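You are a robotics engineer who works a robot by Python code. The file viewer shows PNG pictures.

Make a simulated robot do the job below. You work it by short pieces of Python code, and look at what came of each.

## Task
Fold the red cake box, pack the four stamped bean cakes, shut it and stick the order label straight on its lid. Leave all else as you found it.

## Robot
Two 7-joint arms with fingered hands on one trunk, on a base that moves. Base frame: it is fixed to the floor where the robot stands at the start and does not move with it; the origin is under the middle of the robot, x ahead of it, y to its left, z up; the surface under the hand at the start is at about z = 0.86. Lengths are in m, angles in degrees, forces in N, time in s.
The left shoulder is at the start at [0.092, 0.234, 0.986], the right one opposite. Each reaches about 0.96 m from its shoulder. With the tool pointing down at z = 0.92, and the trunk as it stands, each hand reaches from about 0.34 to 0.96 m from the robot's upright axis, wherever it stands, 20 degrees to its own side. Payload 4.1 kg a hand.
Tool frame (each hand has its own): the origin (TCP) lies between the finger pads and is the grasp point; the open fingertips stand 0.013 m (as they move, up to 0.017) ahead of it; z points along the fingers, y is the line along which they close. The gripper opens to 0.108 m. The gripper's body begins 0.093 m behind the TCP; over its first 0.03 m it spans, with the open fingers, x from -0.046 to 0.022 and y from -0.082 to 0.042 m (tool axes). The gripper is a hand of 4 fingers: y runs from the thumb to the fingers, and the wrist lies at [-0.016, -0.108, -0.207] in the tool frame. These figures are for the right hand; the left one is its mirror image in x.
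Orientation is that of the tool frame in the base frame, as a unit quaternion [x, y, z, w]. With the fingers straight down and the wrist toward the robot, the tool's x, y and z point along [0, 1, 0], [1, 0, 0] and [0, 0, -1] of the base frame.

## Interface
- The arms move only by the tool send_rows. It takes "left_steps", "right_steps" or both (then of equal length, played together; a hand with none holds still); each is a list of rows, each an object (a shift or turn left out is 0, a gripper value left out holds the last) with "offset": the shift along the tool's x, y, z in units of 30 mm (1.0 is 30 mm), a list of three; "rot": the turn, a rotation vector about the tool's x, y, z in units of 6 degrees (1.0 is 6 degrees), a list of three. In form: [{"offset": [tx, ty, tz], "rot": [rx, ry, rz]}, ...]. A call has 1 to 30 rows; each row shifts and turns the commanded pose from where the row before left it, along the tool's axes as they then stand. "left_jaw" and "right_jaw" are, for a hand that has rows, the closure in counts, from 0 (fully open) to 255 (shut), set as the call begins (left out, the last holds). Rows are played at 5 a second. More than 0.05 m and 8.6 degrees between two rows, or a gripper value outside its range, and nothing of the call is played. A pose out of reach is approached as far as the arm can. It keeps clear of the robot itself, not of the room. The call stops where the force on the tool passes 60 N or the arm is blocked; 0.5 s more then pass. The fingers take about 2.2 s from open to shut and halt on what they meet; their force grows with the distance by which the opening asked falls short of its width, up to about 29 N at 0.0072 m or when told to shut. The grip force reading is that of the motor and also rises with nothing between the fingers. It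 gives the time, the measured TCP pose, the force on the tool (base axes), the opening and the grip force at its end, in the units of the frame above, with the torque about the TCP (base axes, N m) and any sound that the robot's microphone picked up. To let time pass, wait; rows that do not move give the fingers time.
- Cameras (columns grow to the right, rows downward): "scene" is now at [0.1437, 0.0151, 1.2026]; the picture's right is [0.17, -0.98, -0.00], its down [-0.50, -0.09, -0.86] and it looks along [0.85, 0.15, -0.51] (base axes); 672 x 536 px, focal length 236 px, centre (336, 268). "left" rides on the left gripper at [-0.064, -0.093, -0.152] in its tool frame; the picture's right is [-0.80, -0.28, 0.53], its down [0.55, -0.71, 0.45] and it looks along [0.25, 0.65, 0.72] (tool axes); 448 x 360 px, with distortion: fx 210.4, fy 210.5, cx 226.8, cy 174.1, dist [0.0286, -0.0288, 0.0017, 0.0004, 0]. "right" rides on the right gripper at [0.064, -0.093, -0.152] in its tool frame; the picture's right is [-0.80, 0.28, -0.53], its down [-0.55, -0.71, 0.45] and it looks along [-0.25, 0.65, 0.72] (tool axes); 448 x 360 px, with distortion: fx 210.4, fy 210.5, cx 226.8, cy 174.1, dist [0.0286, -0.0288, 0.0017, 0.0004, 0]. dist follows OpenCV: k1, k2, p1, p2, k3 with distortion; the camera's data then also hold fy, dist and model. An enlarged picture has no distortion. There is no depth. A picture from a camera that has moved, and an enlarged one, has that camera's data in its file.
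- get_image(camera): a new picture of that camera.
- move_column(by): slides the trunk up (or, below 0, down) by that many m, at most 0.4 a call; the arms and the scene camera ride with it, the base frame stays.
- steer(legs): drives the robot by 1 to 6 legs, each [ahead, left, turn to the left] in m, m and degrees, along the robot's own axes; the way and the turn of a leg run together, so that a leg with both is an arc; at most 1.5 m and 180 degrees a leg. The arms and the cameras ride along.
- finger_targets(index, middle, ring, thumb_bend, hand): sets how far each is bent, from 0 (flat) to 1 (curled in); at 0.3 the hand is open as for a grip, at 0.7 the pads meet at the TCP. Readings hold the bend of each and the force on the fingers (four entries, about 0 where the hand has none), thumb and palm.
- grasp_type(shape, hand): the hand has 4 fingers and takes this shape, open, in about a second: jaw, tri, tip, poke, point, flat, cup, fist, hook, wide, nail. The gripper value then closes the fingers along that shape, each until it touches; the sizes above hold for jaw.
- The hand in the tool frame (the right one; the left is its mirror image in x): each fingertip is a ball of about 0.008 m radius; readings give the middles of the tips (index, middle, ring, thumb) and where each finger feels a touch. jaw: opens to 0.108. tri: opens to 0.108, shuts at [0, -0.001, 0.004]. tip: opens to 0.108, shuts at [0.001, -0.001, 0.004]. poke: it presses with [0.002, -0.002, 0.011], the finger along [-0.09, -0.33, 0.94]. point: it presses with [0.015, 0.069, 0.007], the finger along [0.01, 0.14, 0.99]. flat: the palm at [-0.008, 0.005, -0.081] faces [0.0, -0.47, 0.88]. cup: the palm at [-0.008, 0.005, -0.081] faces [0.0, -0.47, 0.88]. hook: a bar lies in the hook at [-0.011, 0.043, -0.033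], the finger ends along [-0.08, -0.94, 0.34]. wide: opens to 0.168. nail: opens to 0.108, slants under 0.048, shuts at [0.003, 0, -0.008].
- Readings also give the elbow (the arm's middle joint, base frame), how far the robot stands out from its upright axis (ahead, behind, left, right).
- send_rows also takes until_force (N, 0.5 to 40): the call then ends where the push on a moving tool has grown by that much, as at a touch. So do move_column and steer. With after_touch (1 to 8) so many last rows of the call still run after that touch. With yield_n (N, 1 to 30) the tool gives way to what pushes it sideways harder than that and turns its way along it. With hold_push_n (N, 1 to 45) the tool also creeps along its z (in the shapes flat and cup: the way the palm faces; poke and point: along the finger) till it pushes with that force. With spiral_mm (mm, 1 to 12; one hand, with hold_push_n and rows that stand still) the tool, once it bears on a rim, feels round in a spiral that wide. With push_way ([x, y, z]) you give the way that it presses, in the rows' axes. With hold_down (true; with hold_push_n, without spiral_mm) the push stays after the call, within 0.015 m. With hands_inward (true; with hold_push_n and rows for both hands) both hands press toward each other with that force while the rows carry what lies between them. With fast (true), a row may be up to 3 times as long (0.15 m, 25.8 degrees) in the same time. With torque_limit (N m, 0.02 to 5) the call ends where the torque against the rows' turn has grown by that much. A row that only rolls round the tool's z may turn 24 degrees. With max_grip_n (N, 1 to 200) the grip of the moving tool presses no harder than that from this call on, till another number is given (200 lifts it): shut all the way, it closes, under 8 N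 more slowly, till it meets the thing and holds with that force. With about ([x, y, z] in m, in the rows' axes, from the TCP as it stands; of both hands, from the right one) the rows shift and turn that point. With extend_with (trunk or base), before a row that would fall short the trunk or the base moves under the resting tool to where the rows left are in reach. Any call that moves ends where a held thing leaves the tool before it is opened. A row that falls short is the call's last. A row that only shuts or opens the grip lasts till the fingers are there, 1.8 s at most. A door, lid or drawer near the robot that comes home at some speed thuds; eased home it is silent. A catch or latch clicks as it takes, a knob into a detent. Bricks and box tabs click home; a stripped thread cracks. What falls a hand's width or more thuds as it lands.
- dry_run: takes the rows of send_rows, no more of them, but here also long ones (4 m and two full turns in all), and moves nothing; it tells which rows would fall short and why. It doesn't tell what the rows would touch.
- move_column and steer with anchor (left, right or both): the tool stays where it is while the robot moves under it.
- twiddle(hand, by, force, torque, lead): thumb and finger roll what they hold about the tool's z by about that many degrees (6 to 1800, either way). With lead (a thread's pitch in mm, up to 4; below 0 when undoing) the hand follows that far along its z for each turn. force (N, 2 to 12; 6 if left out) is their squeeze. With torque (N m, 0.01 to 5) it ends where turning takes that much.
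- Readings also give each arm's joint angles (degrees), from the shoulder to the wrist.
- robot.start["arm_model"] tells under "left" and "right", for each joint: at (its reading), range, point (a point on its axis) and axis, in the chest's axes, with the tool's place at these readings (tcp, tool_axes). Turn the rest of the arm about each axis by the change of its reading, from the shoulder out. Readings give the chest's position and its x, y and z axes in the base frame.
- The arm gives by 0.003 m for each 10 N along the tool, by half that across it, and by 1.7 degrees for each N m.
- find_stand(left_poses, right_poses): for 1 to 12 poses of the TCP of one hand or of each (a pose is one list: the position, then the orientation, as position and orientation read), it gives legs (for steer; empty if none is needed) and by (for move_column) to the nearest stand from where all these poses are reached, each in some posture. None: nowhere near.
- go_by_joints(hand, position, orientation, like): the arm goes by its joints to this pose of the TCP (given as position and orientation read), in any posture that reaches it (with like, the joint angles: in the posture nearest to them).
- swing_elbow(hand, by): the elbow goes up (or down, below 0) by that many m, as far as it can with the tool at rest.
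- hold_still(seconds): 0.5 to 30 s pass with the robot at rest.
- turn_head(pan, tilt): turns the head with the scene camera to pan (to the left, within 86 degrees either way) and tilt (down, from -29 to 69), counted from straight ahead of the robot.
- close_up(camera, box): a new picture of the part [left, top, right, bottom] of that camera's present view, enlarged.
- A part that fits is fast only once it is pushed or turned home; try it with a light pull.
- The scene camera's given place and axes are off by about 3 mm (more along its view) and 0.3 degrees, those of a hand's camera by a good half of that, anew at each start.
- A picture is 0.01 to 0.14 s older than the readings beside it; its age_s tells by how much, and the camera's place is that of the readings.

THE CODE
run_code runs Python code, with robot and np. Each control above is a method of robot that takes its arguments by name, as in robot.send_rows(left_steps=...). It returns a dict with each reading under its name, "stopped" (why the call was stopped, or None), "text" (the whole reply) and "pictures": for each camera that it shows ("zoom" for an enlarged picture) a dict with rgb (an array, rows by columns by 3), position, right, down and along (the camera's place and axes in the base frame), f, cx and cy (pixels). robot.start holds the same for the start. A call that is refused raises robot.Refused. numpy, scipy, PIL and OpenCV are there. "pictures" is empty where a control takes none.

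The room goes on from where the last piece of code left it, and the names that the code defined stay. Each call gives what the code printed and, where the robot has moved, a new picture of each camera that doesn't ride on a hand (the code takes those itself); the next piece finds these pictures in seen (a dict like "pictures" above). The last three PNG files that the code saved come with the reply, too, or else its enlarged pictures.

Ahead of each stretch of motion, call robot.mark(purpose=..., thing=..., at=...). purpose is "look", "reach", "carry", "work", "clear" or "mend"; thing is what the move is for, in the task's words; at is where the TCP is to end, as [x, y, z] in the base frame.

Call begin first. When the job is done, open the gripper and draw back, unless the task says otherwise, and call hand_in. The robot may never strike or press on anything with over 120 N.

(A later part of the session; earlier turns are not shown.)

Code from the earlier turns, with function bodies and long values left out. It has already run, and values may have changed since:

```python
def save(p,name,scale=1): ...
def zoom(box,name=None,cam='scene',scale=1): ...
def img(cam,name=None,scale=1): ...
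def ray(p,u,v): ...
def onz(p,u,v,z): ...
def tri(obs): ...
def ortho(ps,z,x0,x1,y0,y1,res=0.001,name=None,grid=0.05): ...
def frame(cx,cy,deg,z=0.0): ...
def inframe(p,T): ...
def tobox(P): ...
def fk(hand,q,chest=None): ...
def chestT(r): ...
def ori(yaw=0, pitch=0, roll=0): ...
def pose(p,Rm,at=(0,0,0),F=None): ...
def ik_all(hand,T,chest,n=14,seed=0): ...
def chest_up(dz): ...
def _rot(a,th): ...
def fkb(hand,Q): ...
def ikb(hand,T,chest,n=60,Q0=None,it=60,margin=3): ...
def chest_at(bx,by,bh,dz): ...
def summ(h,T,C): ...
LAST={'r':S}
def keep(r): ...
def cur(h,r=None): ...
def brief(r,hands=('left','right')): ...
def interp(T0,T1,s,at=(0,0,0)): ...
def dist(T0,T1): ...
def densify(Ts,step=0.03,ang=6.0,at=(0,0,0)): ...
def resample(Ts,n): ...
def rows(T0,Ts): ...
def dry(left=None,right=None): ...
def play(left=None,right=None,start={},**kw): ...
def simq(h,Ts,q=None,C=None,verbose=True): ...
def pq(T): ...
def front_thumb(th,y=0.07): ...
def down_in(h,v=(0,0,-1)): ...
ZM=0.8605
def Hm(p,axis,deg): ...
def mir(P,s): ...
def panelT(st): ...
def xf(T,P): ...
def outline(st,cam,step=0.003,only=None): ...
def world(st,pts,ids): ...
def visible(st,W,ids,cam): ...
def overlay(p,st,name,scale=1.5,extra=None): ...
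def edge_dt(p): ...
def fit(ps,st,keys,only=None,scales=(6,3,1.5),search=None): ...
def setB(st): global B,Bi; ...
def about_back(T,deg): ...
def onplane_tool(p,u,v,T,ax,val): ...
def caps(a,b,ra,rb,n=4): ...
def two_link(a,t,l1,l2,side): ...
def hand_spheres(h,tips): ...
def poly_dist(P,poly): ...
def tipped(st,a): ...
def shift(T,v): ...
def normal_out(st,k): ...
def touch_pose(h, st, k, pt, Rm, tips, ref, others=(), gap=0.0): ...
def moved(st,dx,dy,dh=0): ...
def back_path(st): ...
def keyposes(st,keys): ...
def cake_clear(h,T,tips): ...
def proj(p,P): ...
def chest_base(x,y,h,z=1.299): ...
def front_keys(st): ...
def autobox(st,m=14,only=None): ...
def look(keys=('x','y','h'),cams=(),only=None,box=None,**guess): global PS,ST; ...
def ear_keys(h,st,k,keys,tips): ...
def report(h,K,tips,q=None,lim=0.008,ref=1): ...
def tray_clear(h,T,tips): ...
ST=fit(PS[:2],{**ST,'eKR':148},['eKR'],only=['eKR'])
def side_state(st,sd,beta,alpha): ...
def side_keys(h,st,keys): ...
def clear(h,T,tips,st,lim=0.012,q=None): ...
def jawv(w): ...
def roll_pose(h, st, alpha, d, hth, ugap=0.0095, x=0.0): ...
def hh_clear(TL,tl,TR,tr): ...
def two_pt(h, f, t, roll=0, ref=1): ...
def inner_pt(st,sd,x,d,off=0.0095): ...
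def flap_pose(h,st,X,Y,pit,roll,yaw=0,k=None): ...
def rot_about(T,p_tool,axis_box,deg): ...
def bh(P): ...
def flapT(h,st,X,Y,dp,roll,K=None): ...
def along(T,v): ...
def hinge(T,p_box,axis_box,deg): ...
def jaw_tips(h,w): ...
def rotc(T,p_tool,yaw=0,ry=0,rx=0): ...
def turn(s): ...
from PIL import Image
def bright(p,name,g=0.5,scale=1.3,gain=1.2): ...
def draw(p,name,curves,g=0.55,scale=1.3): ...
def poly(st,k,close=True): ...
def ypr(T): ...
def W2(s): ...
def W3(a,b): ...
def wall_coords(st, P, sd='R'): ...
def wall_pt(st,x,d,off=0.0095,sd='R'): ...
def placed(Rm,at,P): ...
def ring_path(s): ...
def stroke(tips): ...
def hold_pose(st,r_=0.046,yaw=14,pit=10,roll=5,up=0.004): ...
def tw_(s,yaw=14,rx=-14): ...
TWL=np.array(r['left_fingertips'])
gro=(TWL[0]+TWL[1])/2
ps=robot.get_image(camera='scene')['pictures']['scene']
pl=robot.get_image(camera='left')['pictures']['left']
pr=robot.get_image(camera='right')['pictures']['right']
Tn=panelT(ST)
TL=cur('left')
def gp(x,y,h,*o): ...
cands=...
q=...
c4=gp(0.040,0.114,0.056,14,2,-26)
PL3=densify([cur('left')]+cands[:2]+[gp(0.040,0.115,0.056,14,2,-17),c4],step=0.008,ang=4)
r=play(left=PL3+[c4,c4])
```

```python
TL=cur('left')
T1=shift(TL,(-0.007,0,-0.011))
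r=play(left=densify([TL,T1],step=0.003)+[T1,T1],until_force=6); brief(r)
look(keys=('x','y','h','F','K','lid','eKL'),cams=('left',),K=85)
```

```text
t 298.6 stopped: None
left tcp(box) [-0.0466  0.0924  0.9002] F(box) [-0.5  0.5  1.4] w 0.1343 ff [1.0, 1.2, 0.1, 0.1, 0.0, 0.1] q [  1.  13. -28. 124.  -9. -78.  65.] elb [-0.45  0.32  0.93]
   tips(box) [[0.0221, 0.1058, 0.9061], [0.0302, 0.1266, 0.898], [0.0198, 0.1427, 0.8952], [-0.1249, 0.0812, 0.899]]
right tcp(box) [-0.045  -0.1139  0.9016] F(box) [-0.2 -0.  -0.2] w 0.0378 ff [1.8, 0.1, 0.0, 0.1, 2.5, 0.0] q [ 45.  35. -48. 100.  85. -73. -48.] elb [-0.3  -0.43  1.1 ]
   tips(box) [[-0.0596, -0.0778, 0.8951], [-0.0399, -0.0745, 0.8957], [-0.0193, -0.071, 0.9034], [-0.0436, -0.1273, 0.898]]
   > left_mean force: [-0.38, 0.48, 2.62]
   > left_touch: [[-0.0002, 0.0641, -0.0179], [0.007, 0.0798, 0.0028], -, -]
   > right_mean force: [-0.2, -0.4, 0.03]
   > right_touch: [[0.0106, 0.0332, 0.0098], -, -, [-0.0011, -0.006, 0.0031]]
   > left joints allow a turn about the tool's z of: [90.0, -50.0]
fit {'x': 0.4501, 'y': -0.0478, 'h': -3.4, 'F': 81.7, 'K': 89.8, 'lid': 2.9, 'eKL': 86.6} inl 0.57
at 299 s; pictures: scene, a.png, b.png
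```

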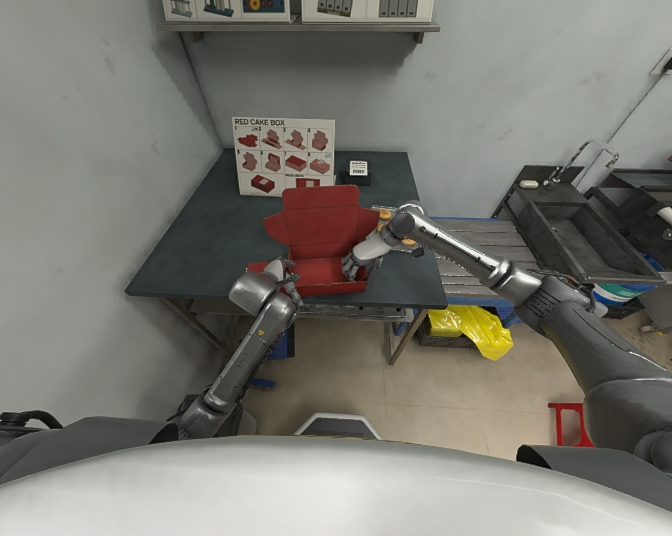

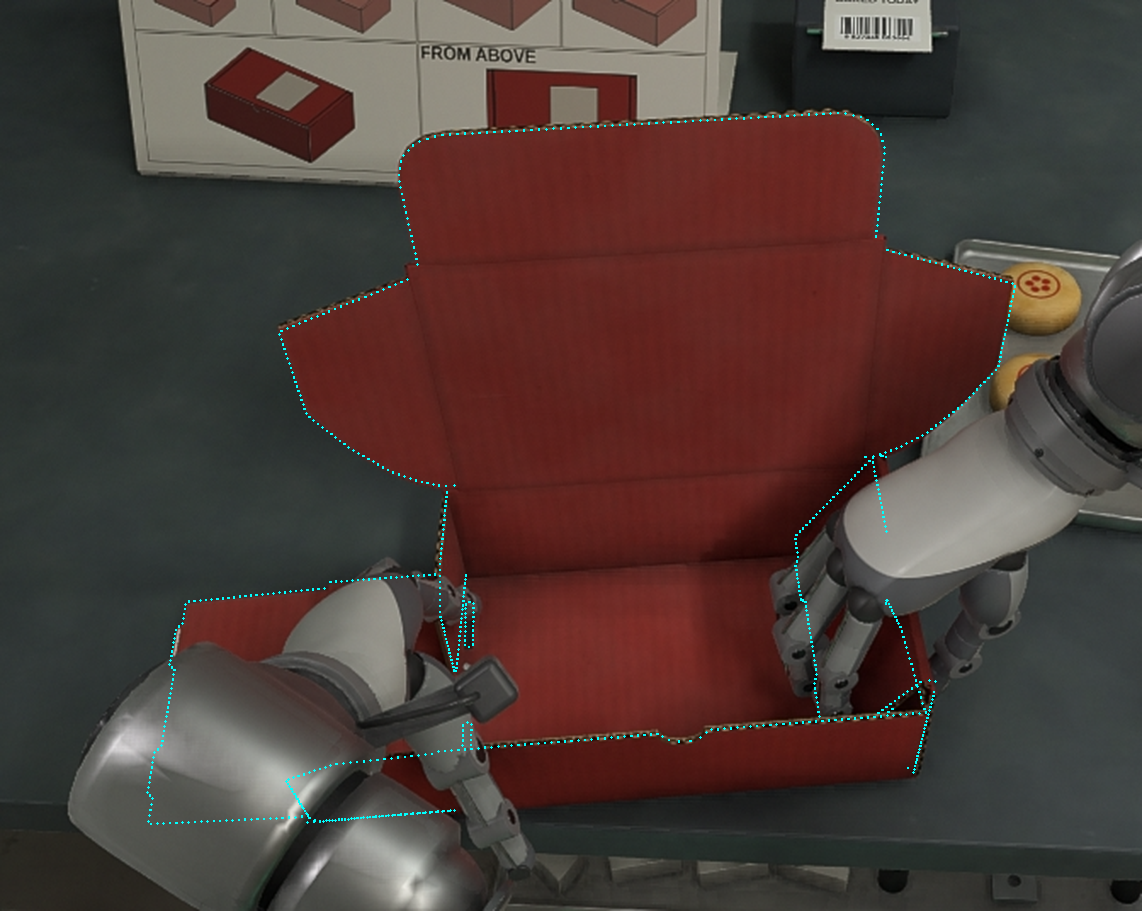

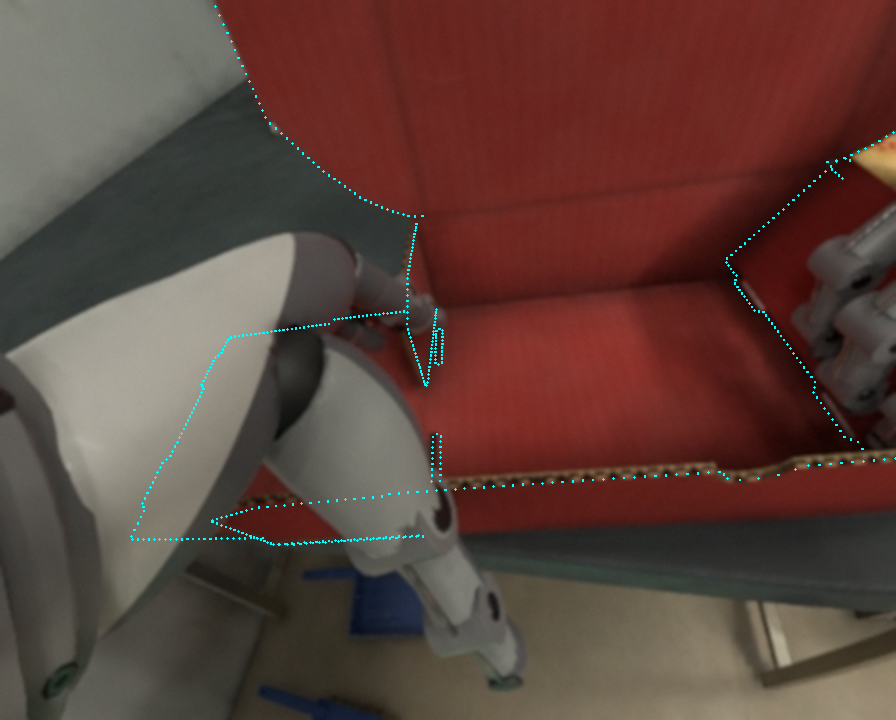

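```python
print(bh(xf(cur('left'),np.array(LAST['r']['left_fingertips']))))
r=keep(robot.finger_targets(thumb_bend=0.49,hand='left')); brief(r); print(r['left_bend'])
look(keys=('x','y','h','F','K','lid'),cams=('left','right'),F=86)
```

```text
[[ 0.0201  0.107   0.0456]
 [ 0.0285  0.1277  0.0375]
 [ 0.0181  0.1439  0.0347]
 [-0.1271  0.0837  0.0385]]
t 299.9 stopped: None
left tcp(box) [-0.0484  0.0946  0.9004] F(box) [-0.3  1.2  1.4] w 0.1219 ff [3.9, 4.9, 0.1, 0.1, 0.0, 0.0] q [  1.  13. -28. 124.  -9. -78.  65.] elb [-0.45  0.32  0.92]
   tips(box) [[0.0266, 0.1093, 0.91], [0.0287, 0.1281, 0.898], [0.0184, 0.1442, 0.8953], [-0.1064, 0.0836, 0.8932]]
right tcp(box) [-0.0498 -0.1115  0.9019] F(box) [-0.2 -0.5  0.1] w 0.0376 ff [1.8, 0.0, 0.1, 0.0, 2.4, 0.0] q [ 45.  35. -48. 100.  85. -73. -48.] elb [-0.3  -0.43  1.1 ]
   tips(box) [[-0.0642, -0.0752, 0.8954], [-0.0444, -0.0721, 0.896], [-0.0238, -0.0688, 0.9037], [-0.0486, -0.1249, 0.8983]]
   > left_mean force: [0.39, 0.79, 0.87]
   > left_touch: [[-0.0021, 0.0698, -0.0225], [0.0072, 0.0791, 0.0019], -, -]
   > right_mean force: [-0.03, -0.74, 0.03]
   > right_touch: [[0.0116, 0.0328, 0.01], -, -, [-0.001, -0.0057, 0.0026]]
[0.21, 0.19, 0.2, 0.14]
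fit {'x': 0.4468, 'y': -0.0467, 'h': -3.8, 'F': 84.6, 'K': 85.9, 'lid': 4.8} inl 0.57
at 300 s; pictures: scene, a.png, b.png, c.png
```

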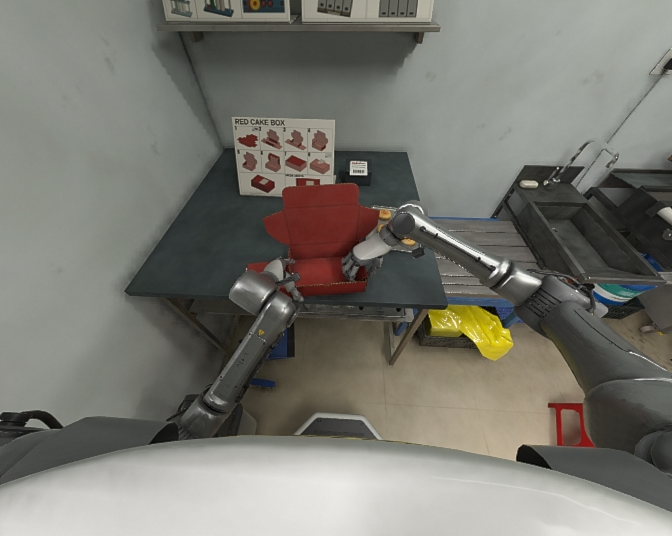

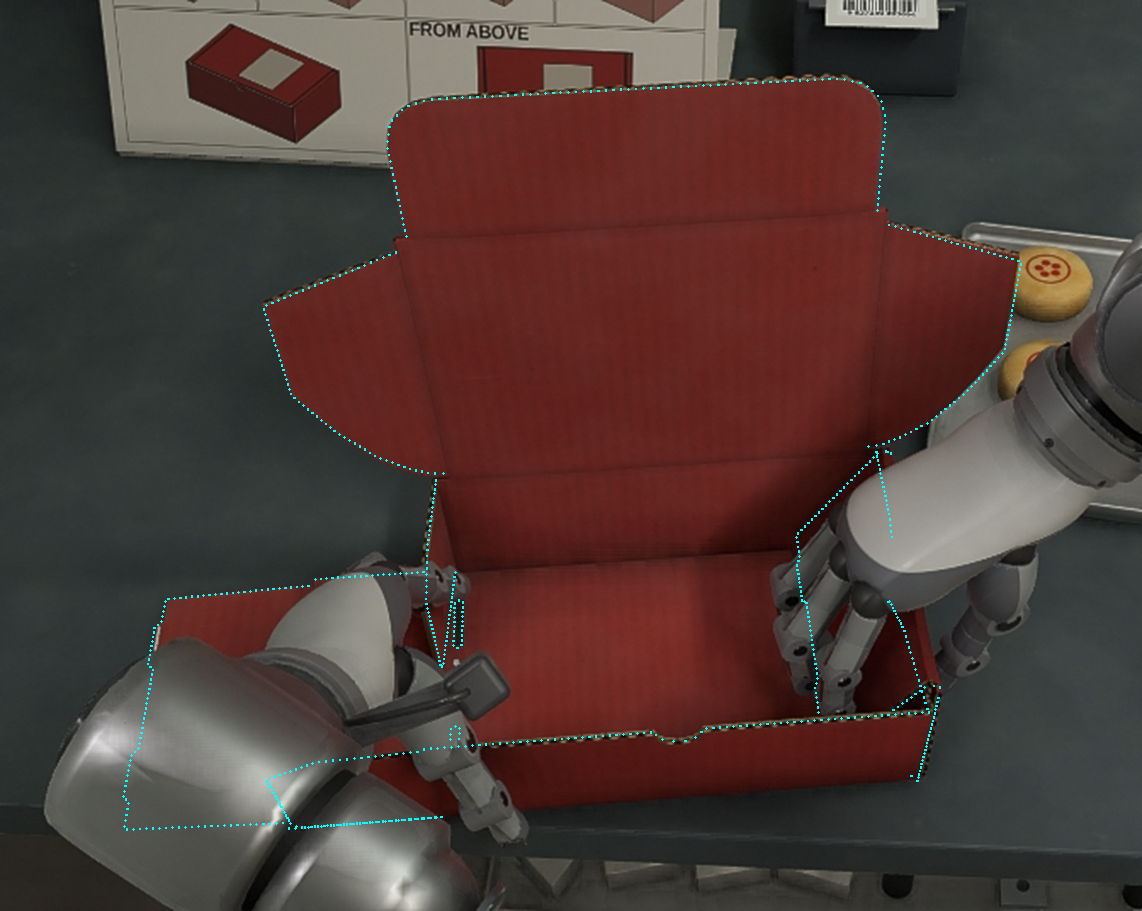

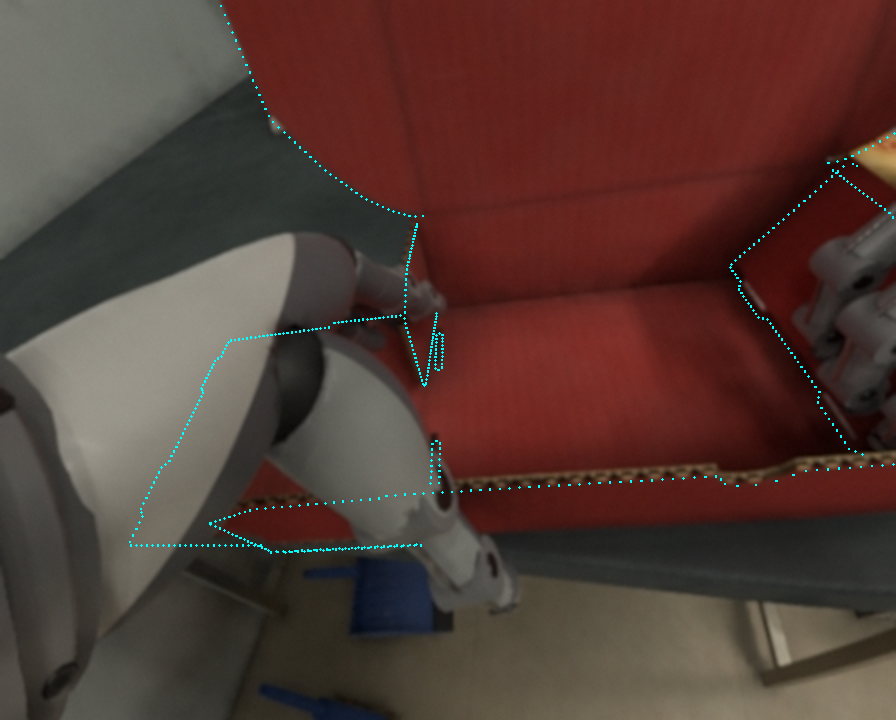

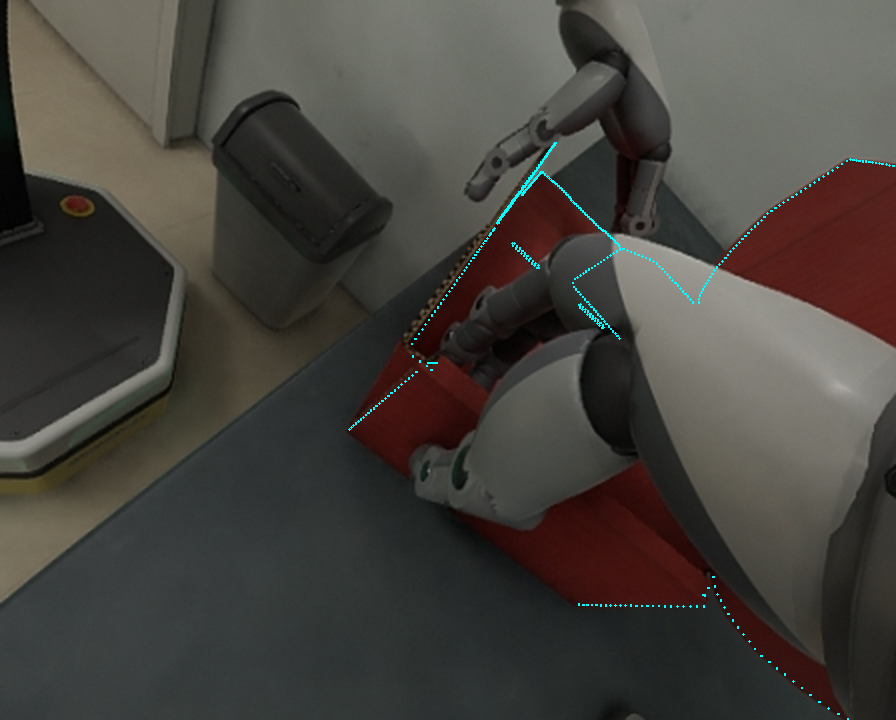

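```python
r=keep(robot.hold_still(seconds=1.5)); brief(r); print(r['left_bend'])
look(keys=('x','y','h','F','K','lid'),cams=('left','right'),F=86)
```

```text
t 301.9 stopped: None
left tcp(box) [-0.0458  0.0929  0.9004] F(box) [ 0.8  1.3 -0.2] w 0.117 ff [3.1, 3.9, 0.0, 0.1, 0.0, 0.0] q [  1.  13. -28. 124.  -8. -78.  65.] elb [-0.45  0.32  0.92]
   tips(box) [[0.0241, 0.103, 0.907], [0.0271, 0.124, 0.8966], [0.0207, 0.143, 0.895], [-0.1068, 0.0814, 0.8948]]
right tcp(box) [-0.0457 -0.1131  0.9019] F(box) [-0.7 -1.6 -0.2] w 0.0376 ff [1.6, 0.1, 0.0, 0.1, 2.7, 0.0] q [ 45.  35. -48. 100.  85. -73. -48.] elb [-0.3  -0.43  1.1 ]
   tips(box) [[-0.0603, -0.0769, 0.8954], [-0.0405, -0.0737, 0.896], [-0.02, -0.0702, 0.9037], [-0.0443, -0.1265, 0.8983]]
   > left_mean force: [1.06, 1.03, 0.33]
   > left_touch: [[-0.0036, 0.0639, -0.0177], [0.0053, 0.0767, 0.0038], -, -]
   > right_mean force: [-0.43, -1.05, 0.12]
   > right_touch: [[0.0112, 0.0332, 0.0095], -, -, [-0.0011, -0.006, 0.0026]]
[0.24, 0.21, 0.2, 0.12]
fit {'x': 0.4461, 'y': -0.0464, 'h': -3.5, 'F': 84.6, 'K': 87.4, 'lid': 5.1} inl 0.57
at 302 s; pictures: scene, a.png, b.png, c.png
```

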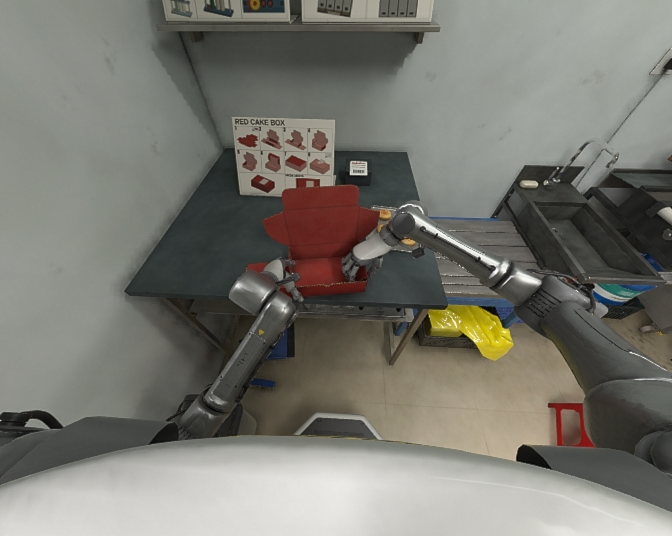

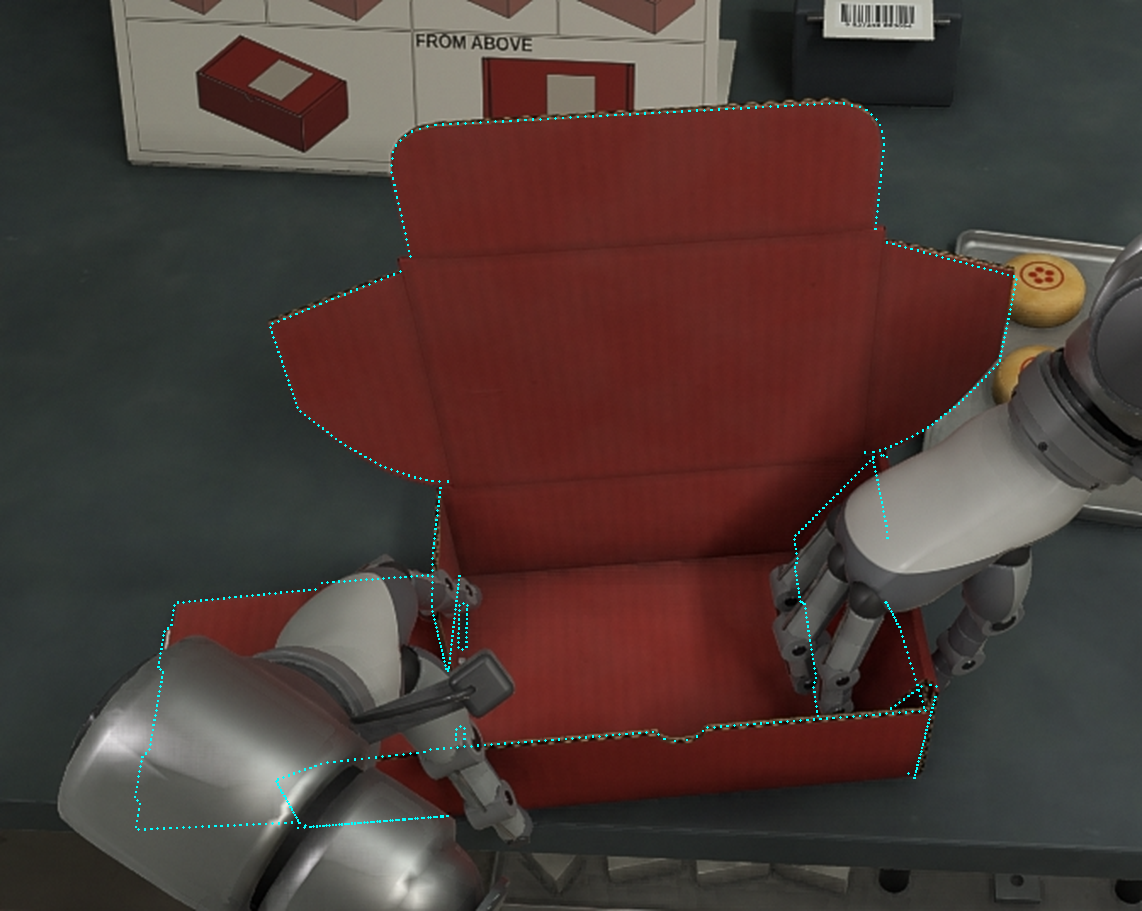

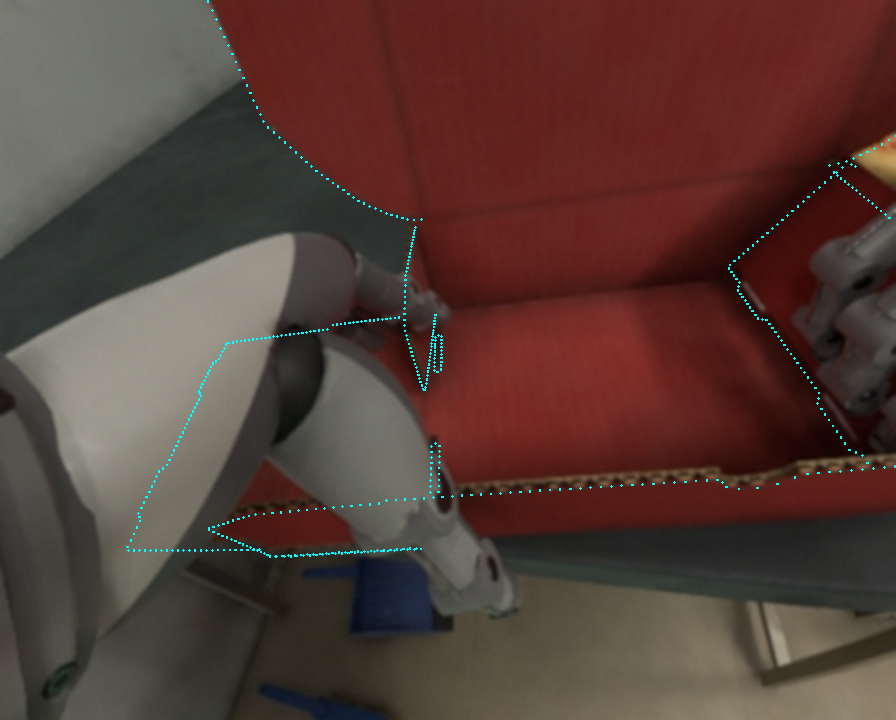

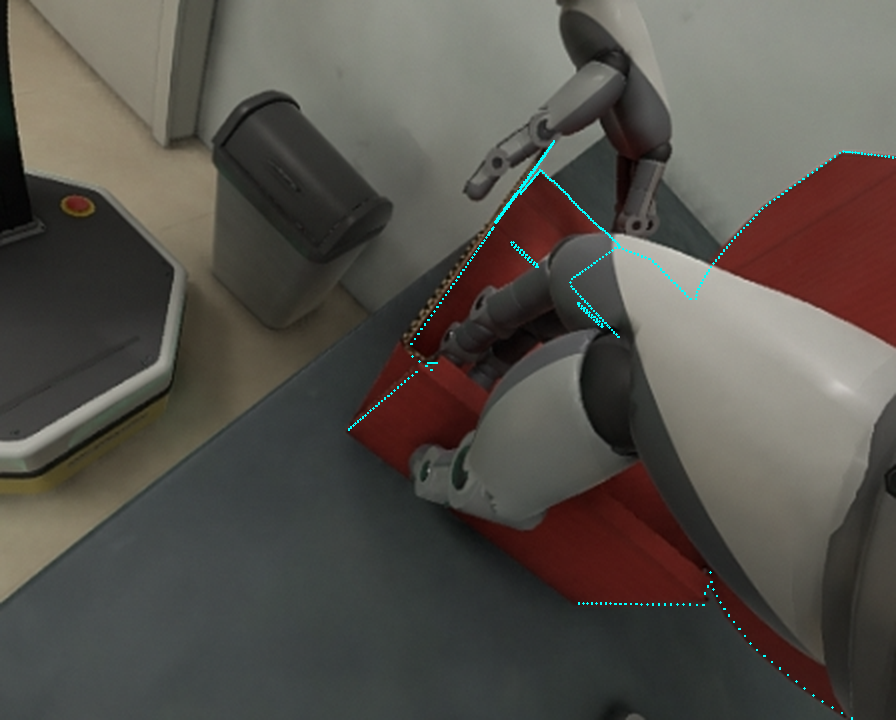

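```python
r=keep(robot.finger_targets(thumb_bend=0.49,hand='left')); brief(r); print(r['left_bend']); print(r['text'][:900])
```

```text
t 303.1 stopped: None
left tcp(box) [-0.0445  0.0932  0.9003] F(box) [1.  0.3 0. ] w 0.1111 ff [2.6, 3.7, 0.1, 0.1, 0.0, 0.1] q [  1.  13. -28. 124.  -8. -78.  65.] elb [-0.44  0.32  0.92]
   tips(box) [[0.0217, 0.1033, 0.904], [0.0287, 0.1233, 0.8961], [0.0222, 0.143, 0.895], [-0.1031, 0.0825, 0.8933]]
right tcp(box) [-0.0455 -0.1129  0.9019] F(box) [-0.9 -2.1  0. ] w 0.0376 ff [1.7, 0.0, 0.1, 0.0, 2.9, 0.1] q [ 45.  35. -48. 100.  85. -73. -48.] elb [-0.3  -0.42  1.1 ]
   tips(box) [[-0.0599, -0.0767, 0.8954], [-0.0401, -0.0736, 0.896], [-0.0196, -0.0702, 0.9037], [-0.0442, -0.1263, 0.8983]]
   > left_mean force: [1.16, 1.3, 0.45]
   > left_touch: [[-0.0018, 0.0616, -0.0175], [0.006, 0.0773, 0.0044], -, -]
   > right_mean force: [-0.7, -1.27, -0.22]
   > right_touch: [[0.011, 0.0333, 0.0095], -, -, [-0.001, -0.006, 0.0038]]
[0.26, 0.21, 0.2, 0.16]
time_s: 303.1
left_position: [0.4073, 0.0493, 0.9003]
left_orientation: [0.612, 0.758, -0.126, 0.184]
left_wrist_force: [1.0, 0.2, 0.0]
left_mean force: [1.16, 1.3, 0.45]
left_wrist_torque: [0.03, 0.02, 0.1]
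left_width: 0.1111
left_gripper_force: 3.0
left_shape: fingers
left_bend: [0.26, 0.21, 0.2, 0.16]
left_finger forces: [2.6, 3.7, 0.1, 0.1, 0.0, 0.1]
left_fingertips: [[-0.0084, 0.0665, 0.0025], [0.0108, 0.0785, 0.0024], [0.0299, 0.0776, -0.0056], [0.0075, -0.0595, 0.0019]]
left_touch: [[-0.0018, 0.0616, -0.0175], [0.006, 0.0773, 0.0044], -, -]
left_joint angles: [1.3, 13.2, -28.1, 124.3, -8.4, -77.9, 65.0]
left_elbow: [0.022, 0.2981, 0.9238]
right_position: [0.3938, -0.1564, 0.9019]
right_orientation: [-0.031, 0.999, 0.011, 0.003]
right_wrist_force: [-1.0, -2.0, 0.0]
right_mean force: [-0.7, -1.27, -0.22]
right_wrist_torque: [0.0, 0.02, -0.01]
right_width: 0.0376
right_gripper_force:
at 303 s; pictures: scene
```

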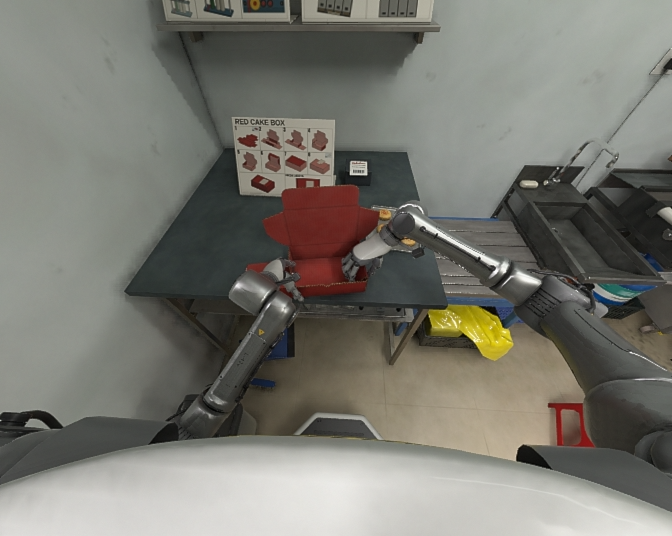

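```python
Z={'offset':[0,0,0],'rot':[0,0,0]}
r=keep(robot.send_rows(left_steps=[Z],right_steps=[Z],max_grip_n=200)); brief(r); print(r['left_bend'], r['left_fingertips'])
r=keep(robot.finger_targets(index=0.22,middle=0.2,thumb_bend=0.47,hand='left')); brief(r); print(r['left_bend'], r['left_fingertips'])
look(keys=('x','y','h','F','K','lid'),cams=('left','right'),F=86)
```

```text
t 303.8 stopped: None
left tcp(box) [-0.0452  0.0936  0.8998] F(box) [-1.1  1.   1.1] w 0.1074 ff [4.0, 4.9, 0.1, 0.0, 0.5, 0.1] q [  1.  13. -28. 124.  -9. -78.  65.] elb [-0.44  0.32  0.92]
   tips(box) [[0.0263, 0.105, 0.9077], [0.0309, 0.1238, 0.897], [0.0215, 0.1433, 0.895], [-0.0945, 0.0833, 0.8928]]
right tcp(box) [-0.0454 -0.1126  0.9022] F(box) [1.7 0.5 0. ] w 0.0362 ff [2.6, 0.1, 0.0, 0.0, 3.1, 0.1] q [ 45.  35. -48. 100.  85. -73. -48.] elb [-0.3  -0.42  1.1 ]
   tips(box) [[-0.0626, -0.0802, 0.8936], [-0.0401, -0.0733, 0.8962], [-0.0202, -0.0698, 0.9043], [-0.0425, -0.127, 0.8986]]
   > left_mean force: [0.37, 0.95, 0.88]
   > left_touch: [[-0.0041, 0.0667, -0.0204], [0.0065, 0.0793, 0.0034], -, [0.001, -0.0364, -0.0376]]
   > right_mean force: [-0.03, -0.69, 0.28]
   > right_touch: [[0.014, 0.0297, 0.0108], -, -, [-0.0007, -0.0082, 0.0027]]
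   > left joints allow a turn about the tool's z of: [90.0, -50.0]
   > right joints allow a turn about the tool's z of: [150.0, -150.0]
[0.24, 0.2, 0.2, 0.24] [[-0.0101, 0.0721, -0.0007], [0.0099, 0.0813, 0.002], [0.0299, 0.0776, -0.0056], [0.0056, -0.0504, 0.0028]]
t 305.1 stopped: None
left tcp(box) [-0.0461  0.0932  0.8992] F(box) [ 0.5  2.2 -0.2] w 0.1171 ff [5.6, 6.7, 0.1, 0.1, 0.1, 0.1] q [  1.  13. -28. 124.  -9. -78.  65.] elb [-0.44  0.32  0.92]
   tips(box) [[0.0231, 0.1043, 0.9059], [0.0254, 0.1236, 0.8957], [0.0206, 0.1429, 0.8941], [-0.1059, 0.0823, 0.8932]]
right tcp(box) [-0.0456 -0.113   0.902 ] F(box) [-0.7 -2.1  0.8] w 0.0357 ff [2.3, 0.0, 0.0, 0.0, 3.5, 0.0] q [ 45.  35. -48. 100.  85. -73. -48.] elb [-0.3  -0.42  1.1 ]
   tips(box) [[-0.0622, -0.0807, 0.8963], [-0.0402, -0.0736, 0.8961], [-0.0204, -0.0701, 0.9042], [-0.0438, -0.1284, 0.8995]]
   > left_mean force: [0.39, 1.18, 1.28]
   > left_touch: [[-0.0035, 0.063, -0.0192], [0.0056, 0.0758, 0.0041], -, -]
   > right_mean force: [-0.56, -1.12, -0.05]
   > right_touch: [[0.0125, 0.0295, 0.0099], -, -, [-0.0008, -0.0079, 0.0019]]
[0.24, 0.22, 0.2, 0.19] [[-0.0094, 0.0697, -0.0001], [0.0113, 0.0769, 0.0015], [0.0299, 0.0776, -0.0056], [0.0071, -0.0607, 0.0008]]
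fit {'x': 0.4505, 'y': -0.0498, 'h': -6.0, 'F': 82.5, 'K': 80.3, 'lid': 13.1} inl 0.43
at 306 s; pictures: scene, a.png, b.png, c.png
```

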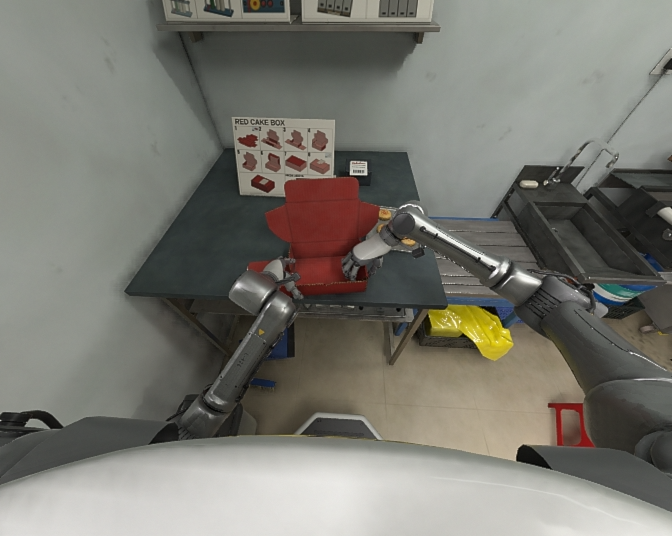

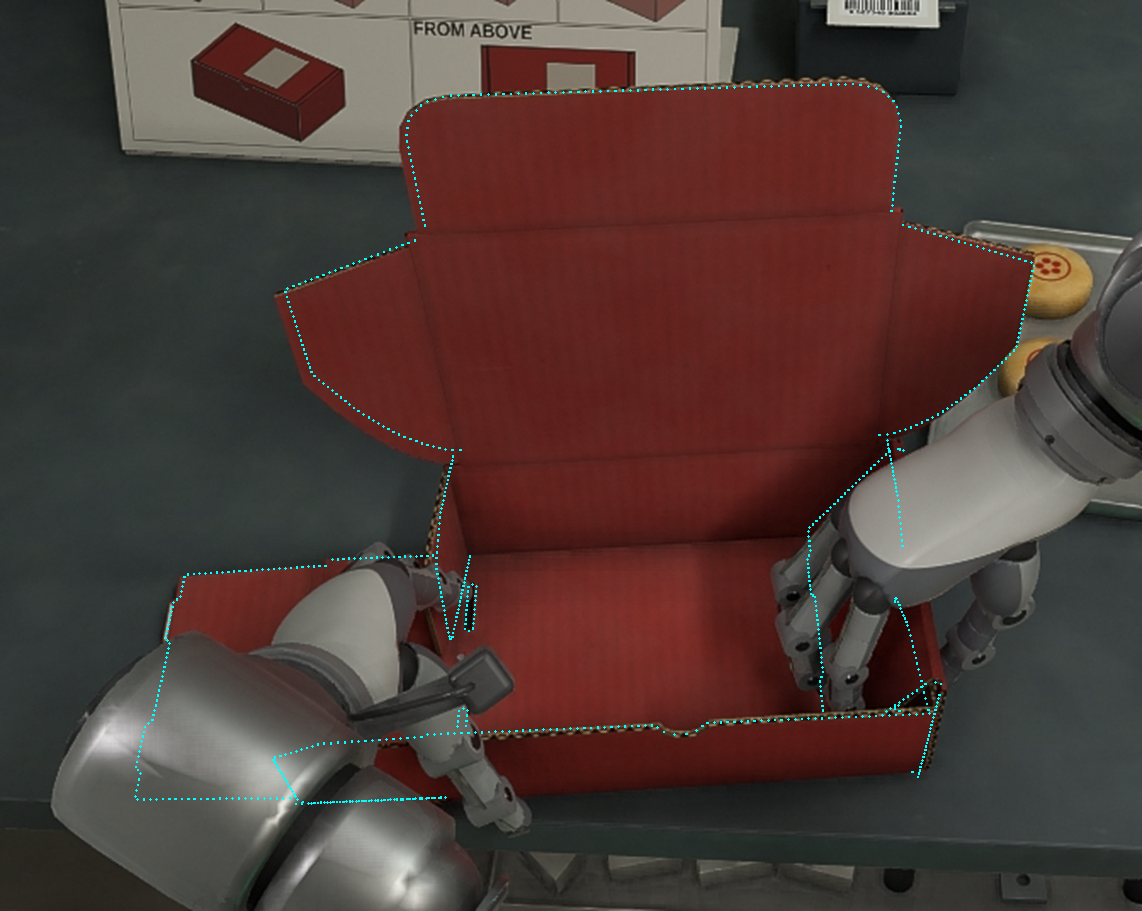

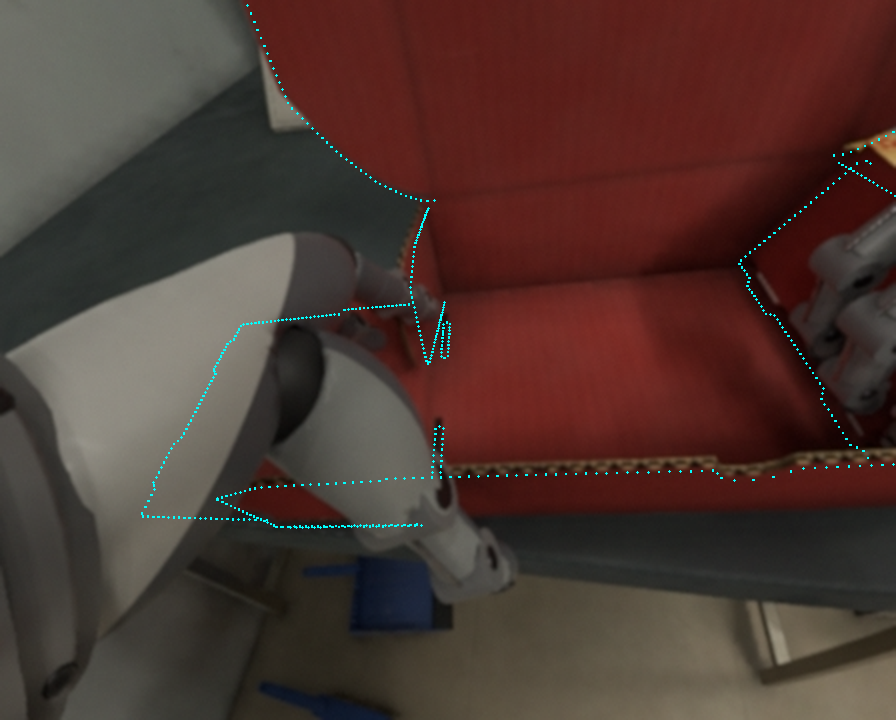

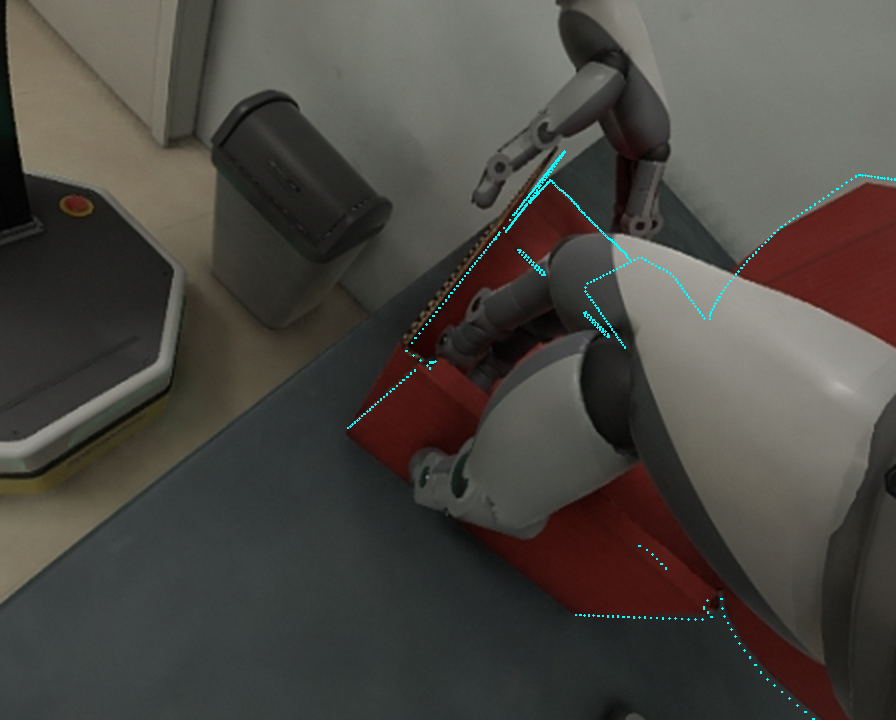

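```python
r=keep(robot.hold_still(seconds=0.5)); brief(r); print(r['left_bend'], r['left_fingertips'])
look(keys=('x','y','h','F','K','lid','eKL','rx','ry','z'),cams=('left','right'),F=84,K=84,lid=4,h=-4.5,x=0.448,y=-0.047)
```

```text
t 306.6 stopped: None
left tcp(box) [-0.0531  0.0934  0.8999] F(box) [0.5 1.2 2.5] w 0.119 ff [8.5, 10.3, 0.1, 0.1, 0.1, 0.0] q [  1.  13. -28. 124.  -9. -78.  65.] elb [-0.46  0.3   0.92]
   tips(box) [[0.0242, 0.1129, 0.9113], [0.0215, 0.129, 0.896], [0.0112, 0.1462, 0.8951], [-0.1042, 0.0805, 0.8928]]
right tcp(box) [-0.0454 -0.1118  0.9021] F(box) [ 0.2 -0.7  0.8] w 0.0355 ff [2.6, 0.0, 0.0, 0.1, 3.5, 0.0] q [ 45.  35. -48. 100.  85. -73. -48.] elb [-0.28 -0.44  1.1 ]
   tips(box) [[-0.0634, -0.0804, 0.8964], [-0.0417, -0.0723, 0.8962], [-0.022, -0.0679, 0.9043], [-0.0429, -0.1272, 0.8996]]
   > left_mean force: [0.09, 1.19, 1.24]
   > left_touch: [[-0.0035, 0.0714, -0.0222], [0.0086, 0.0804, 0.0035], -, -]
   > right_mean force: [-0.67, -1.02, 0.14]
   > right_touch: [[0.0129, 0.0288, 0.0101], -, -, [-0.0007, -0.0085, 0.0017]]
[0.18, 0.19, 0.2, 0.13] [[-0.0093, 0.0798, -0.0048], [0.0119, 0.0818, 0.0021], [0.0299, 0.0776, -0.0056], [0.006, -0.0528, 0.0028]]
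fit {'x': 0.4473, 'y': -0.0502, 'h': -5.0, 'F': 81.8, 'K': 83.9, 'lid': 3.3, 'eKL': 82.8, 'rx': -0.8, 'ry': 1.1, 'z': 0.8635} inl 0.59
at 307 s; pictures: scene, a.png, b.png, c.png
```

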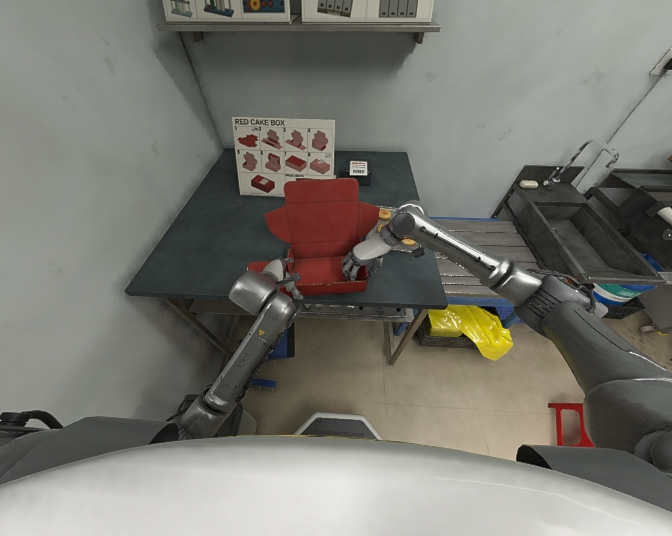

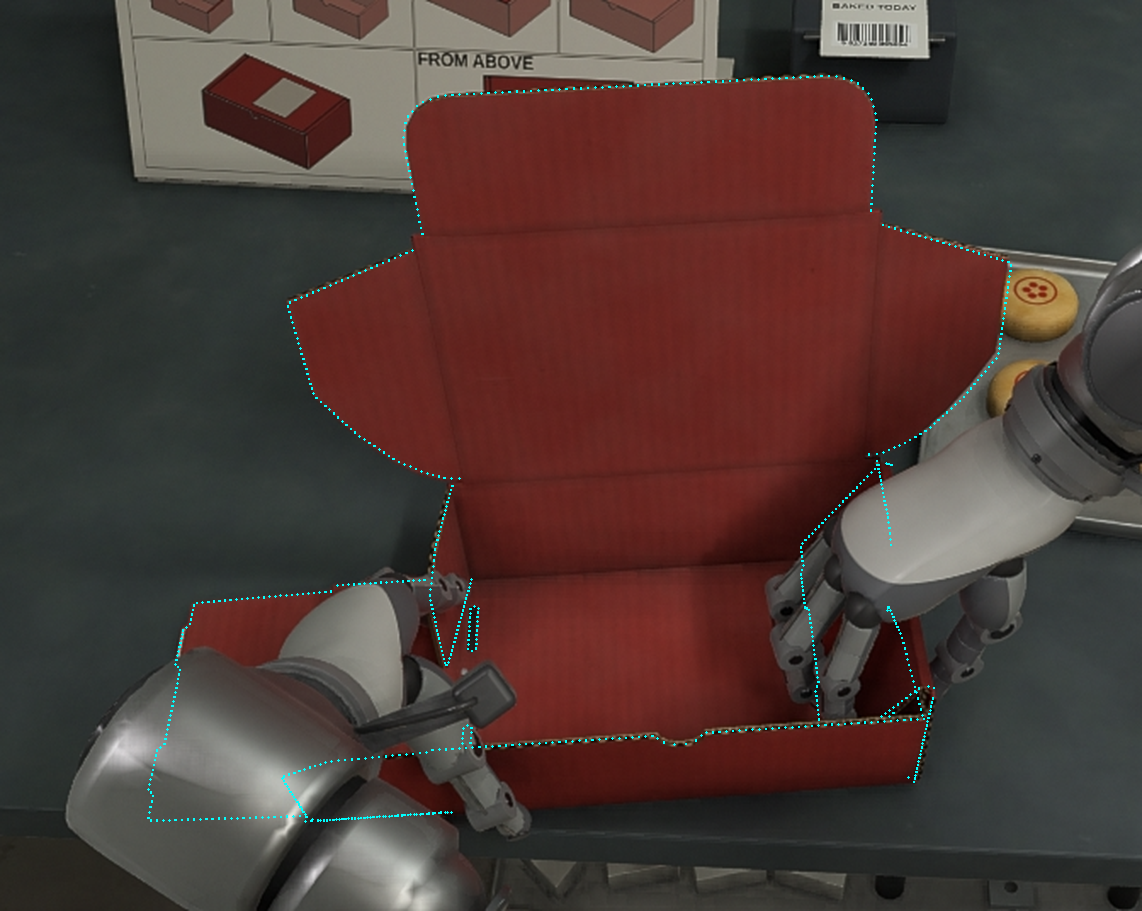

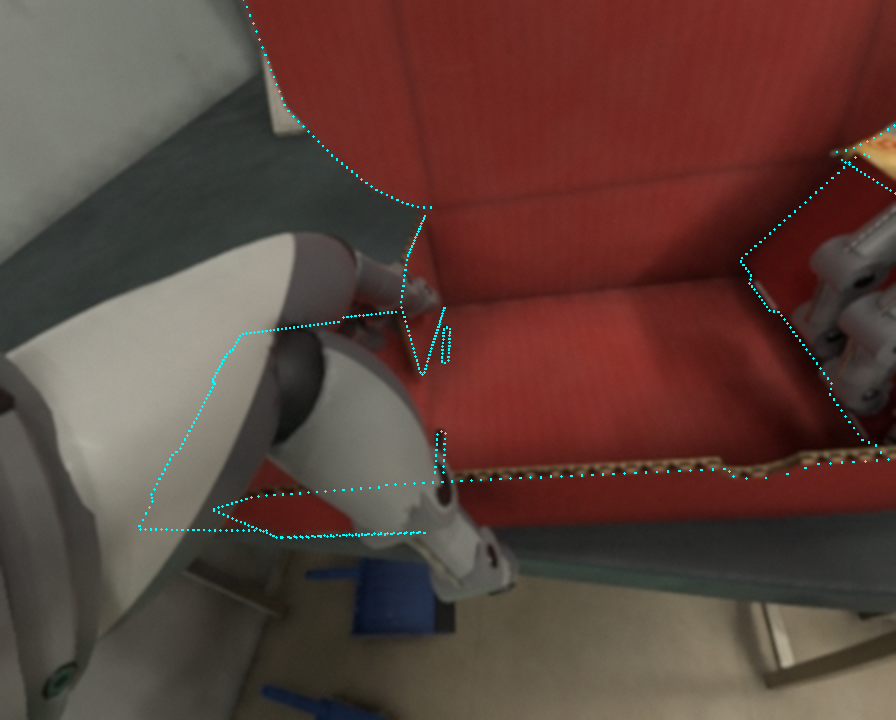

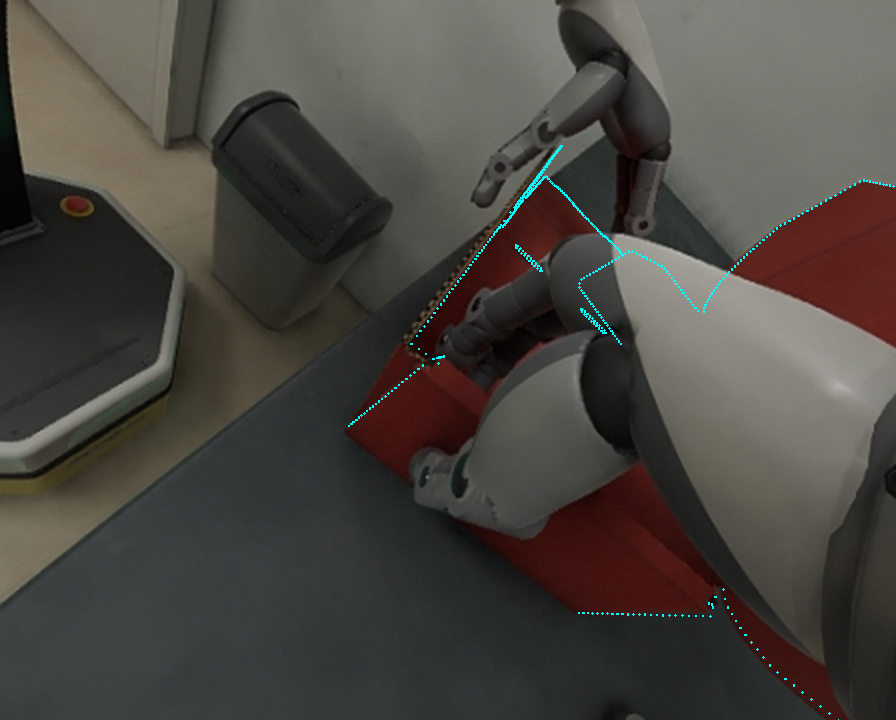

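```python
ST.update(rx=0,ry=0,z=ZM)
look(keys=('x','y','h','F','K','lid','eKL'),cams=('left','right'))
TL=cur('left'); tl=np.array(LAST['r']['left_fingertips'])
cp=np.array([0.0025,0.076,-0.009])
print(ypr(TL), bh(xf(TL,cp)), bh(xf(TL,tl)))
q=LAST['r']['left_joint angles']
for a in (0,7,14,20):
    T=shift(rot_about(TL,cp,(0,0,1),a),np.array([-0.003,0,-0.003])*min(a,14)/14)
    Q,el=ikb('left',T,chestT(LAST['r']),Q0=[q]); q=Q[0] if len(Q) else q
    print(a,Q.round(), bh(xf(T,tl)).tolist(), bh(xf(T,np.array([0.001,-0.0364-0.005,-0.0376])))); print('   ',clear('left',T,tl,{**ST,'K':88},0.01,q=q), hh_clear(T,tl,cur('right'),np.array(LAST['r']['right_fingertips'])))
```

```text
fit {'x': 0.4485, 'y': -0.0487, 'h': -4.5, 'F': 83.6, 'K': 82.5, 'lid': 3.5, 'eKL': 83.5} inl 0.53
[ 16.2   2.4 -25.5] [0.0218 0.122  0.0494] [[ 0.0291  0.1113  0.0508]
 [ 0.0267  0.1275  0.0355]
 [ 0.017   0.1449  0.0346]
 [-0.1001  0.0822  0.0323]]
0 [[  2.  13. -28. 124.  -9. -78.  65.]] [[0.0291, 0.1113, 0.0508], [0.0267, 0.1275, 0.0355], [0.017, 0.1449, 0.0346], [-0.1001, 0.0822, 0.0323]] [-0.0945  0.0974  0.0713]
    [(-3, 'eKL', 'index'), (-3, 'eKL', 'middle tip'), (-2, 'eKL', 'middle'), (0, 'eKL', 'index tip'), (10, 'F', 'thumb tip')] (0.138, 'thumb', 'middle')
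7 [[  2.   8. -29. 121. -17. -80.  70.]] [[0.0288, 0.1122, 0.0493], [0.0245, 0.128, 0.034], [0.0127, 0.1442, 0.0331], [-0.0958, 0.0676, 0.0308]] [-0.0921  0.0834  0.0698]
    [(-3, 'eKL', 'index'), (-3, 'eKL', 'middle'), (-3, 'eKL', 'middle tip'), (-1, 'eKL', 'index tip'), (6, 'F', 'thumb tip'), (7, 'F', 'thumb')] (0.124, 'thumb', 'middle')
14 [[  2.   4. -30. 118. -24. -82.  75.]] [[0.0285, 0.1133, 0.0478], [0.0223, 0.1285, 0.0325], [0.0086, 0.1431, 0.0316], [-0.0898, 0.0539, 0.0293]] [-0.088   0.07    0.0683]
    [(-3, 'eKL', 'index'), (-3, 'eKL', 'middle'), (-3, 'eKL', 'middle tip'), (-2, 'eKL', 'index tip'), (0, 'F', 'thumb tip'), (1, 'F', 'thumb')] (0.109, 'thumb', 'middle')
20 [[  3.   1. -30. 115. -30. -84.  79.]] [[0.0293, 0.1144, 0.0478], [0.0216, 0.1288, 0.0325], [0.0064, 0.1419, 0.0316], [-0.0821, 0.0429, 0.0293]] [-0.082   0.0591  0.0683]
    [(-8, 'F', 'thumb tip'), (-6, 'F', 'thumb'), (-4, 'eKL', 'middle'), (-3, 'eKL', 'index'), (-3, 'eKL', 'index tip'), (-3, 'eKL', 'middle tip'), (9, 'eKL', 'ring tip')] (0.096, 'thumb', 'middle')
at 307 s; pictures: a.png, b.png, c.png
```

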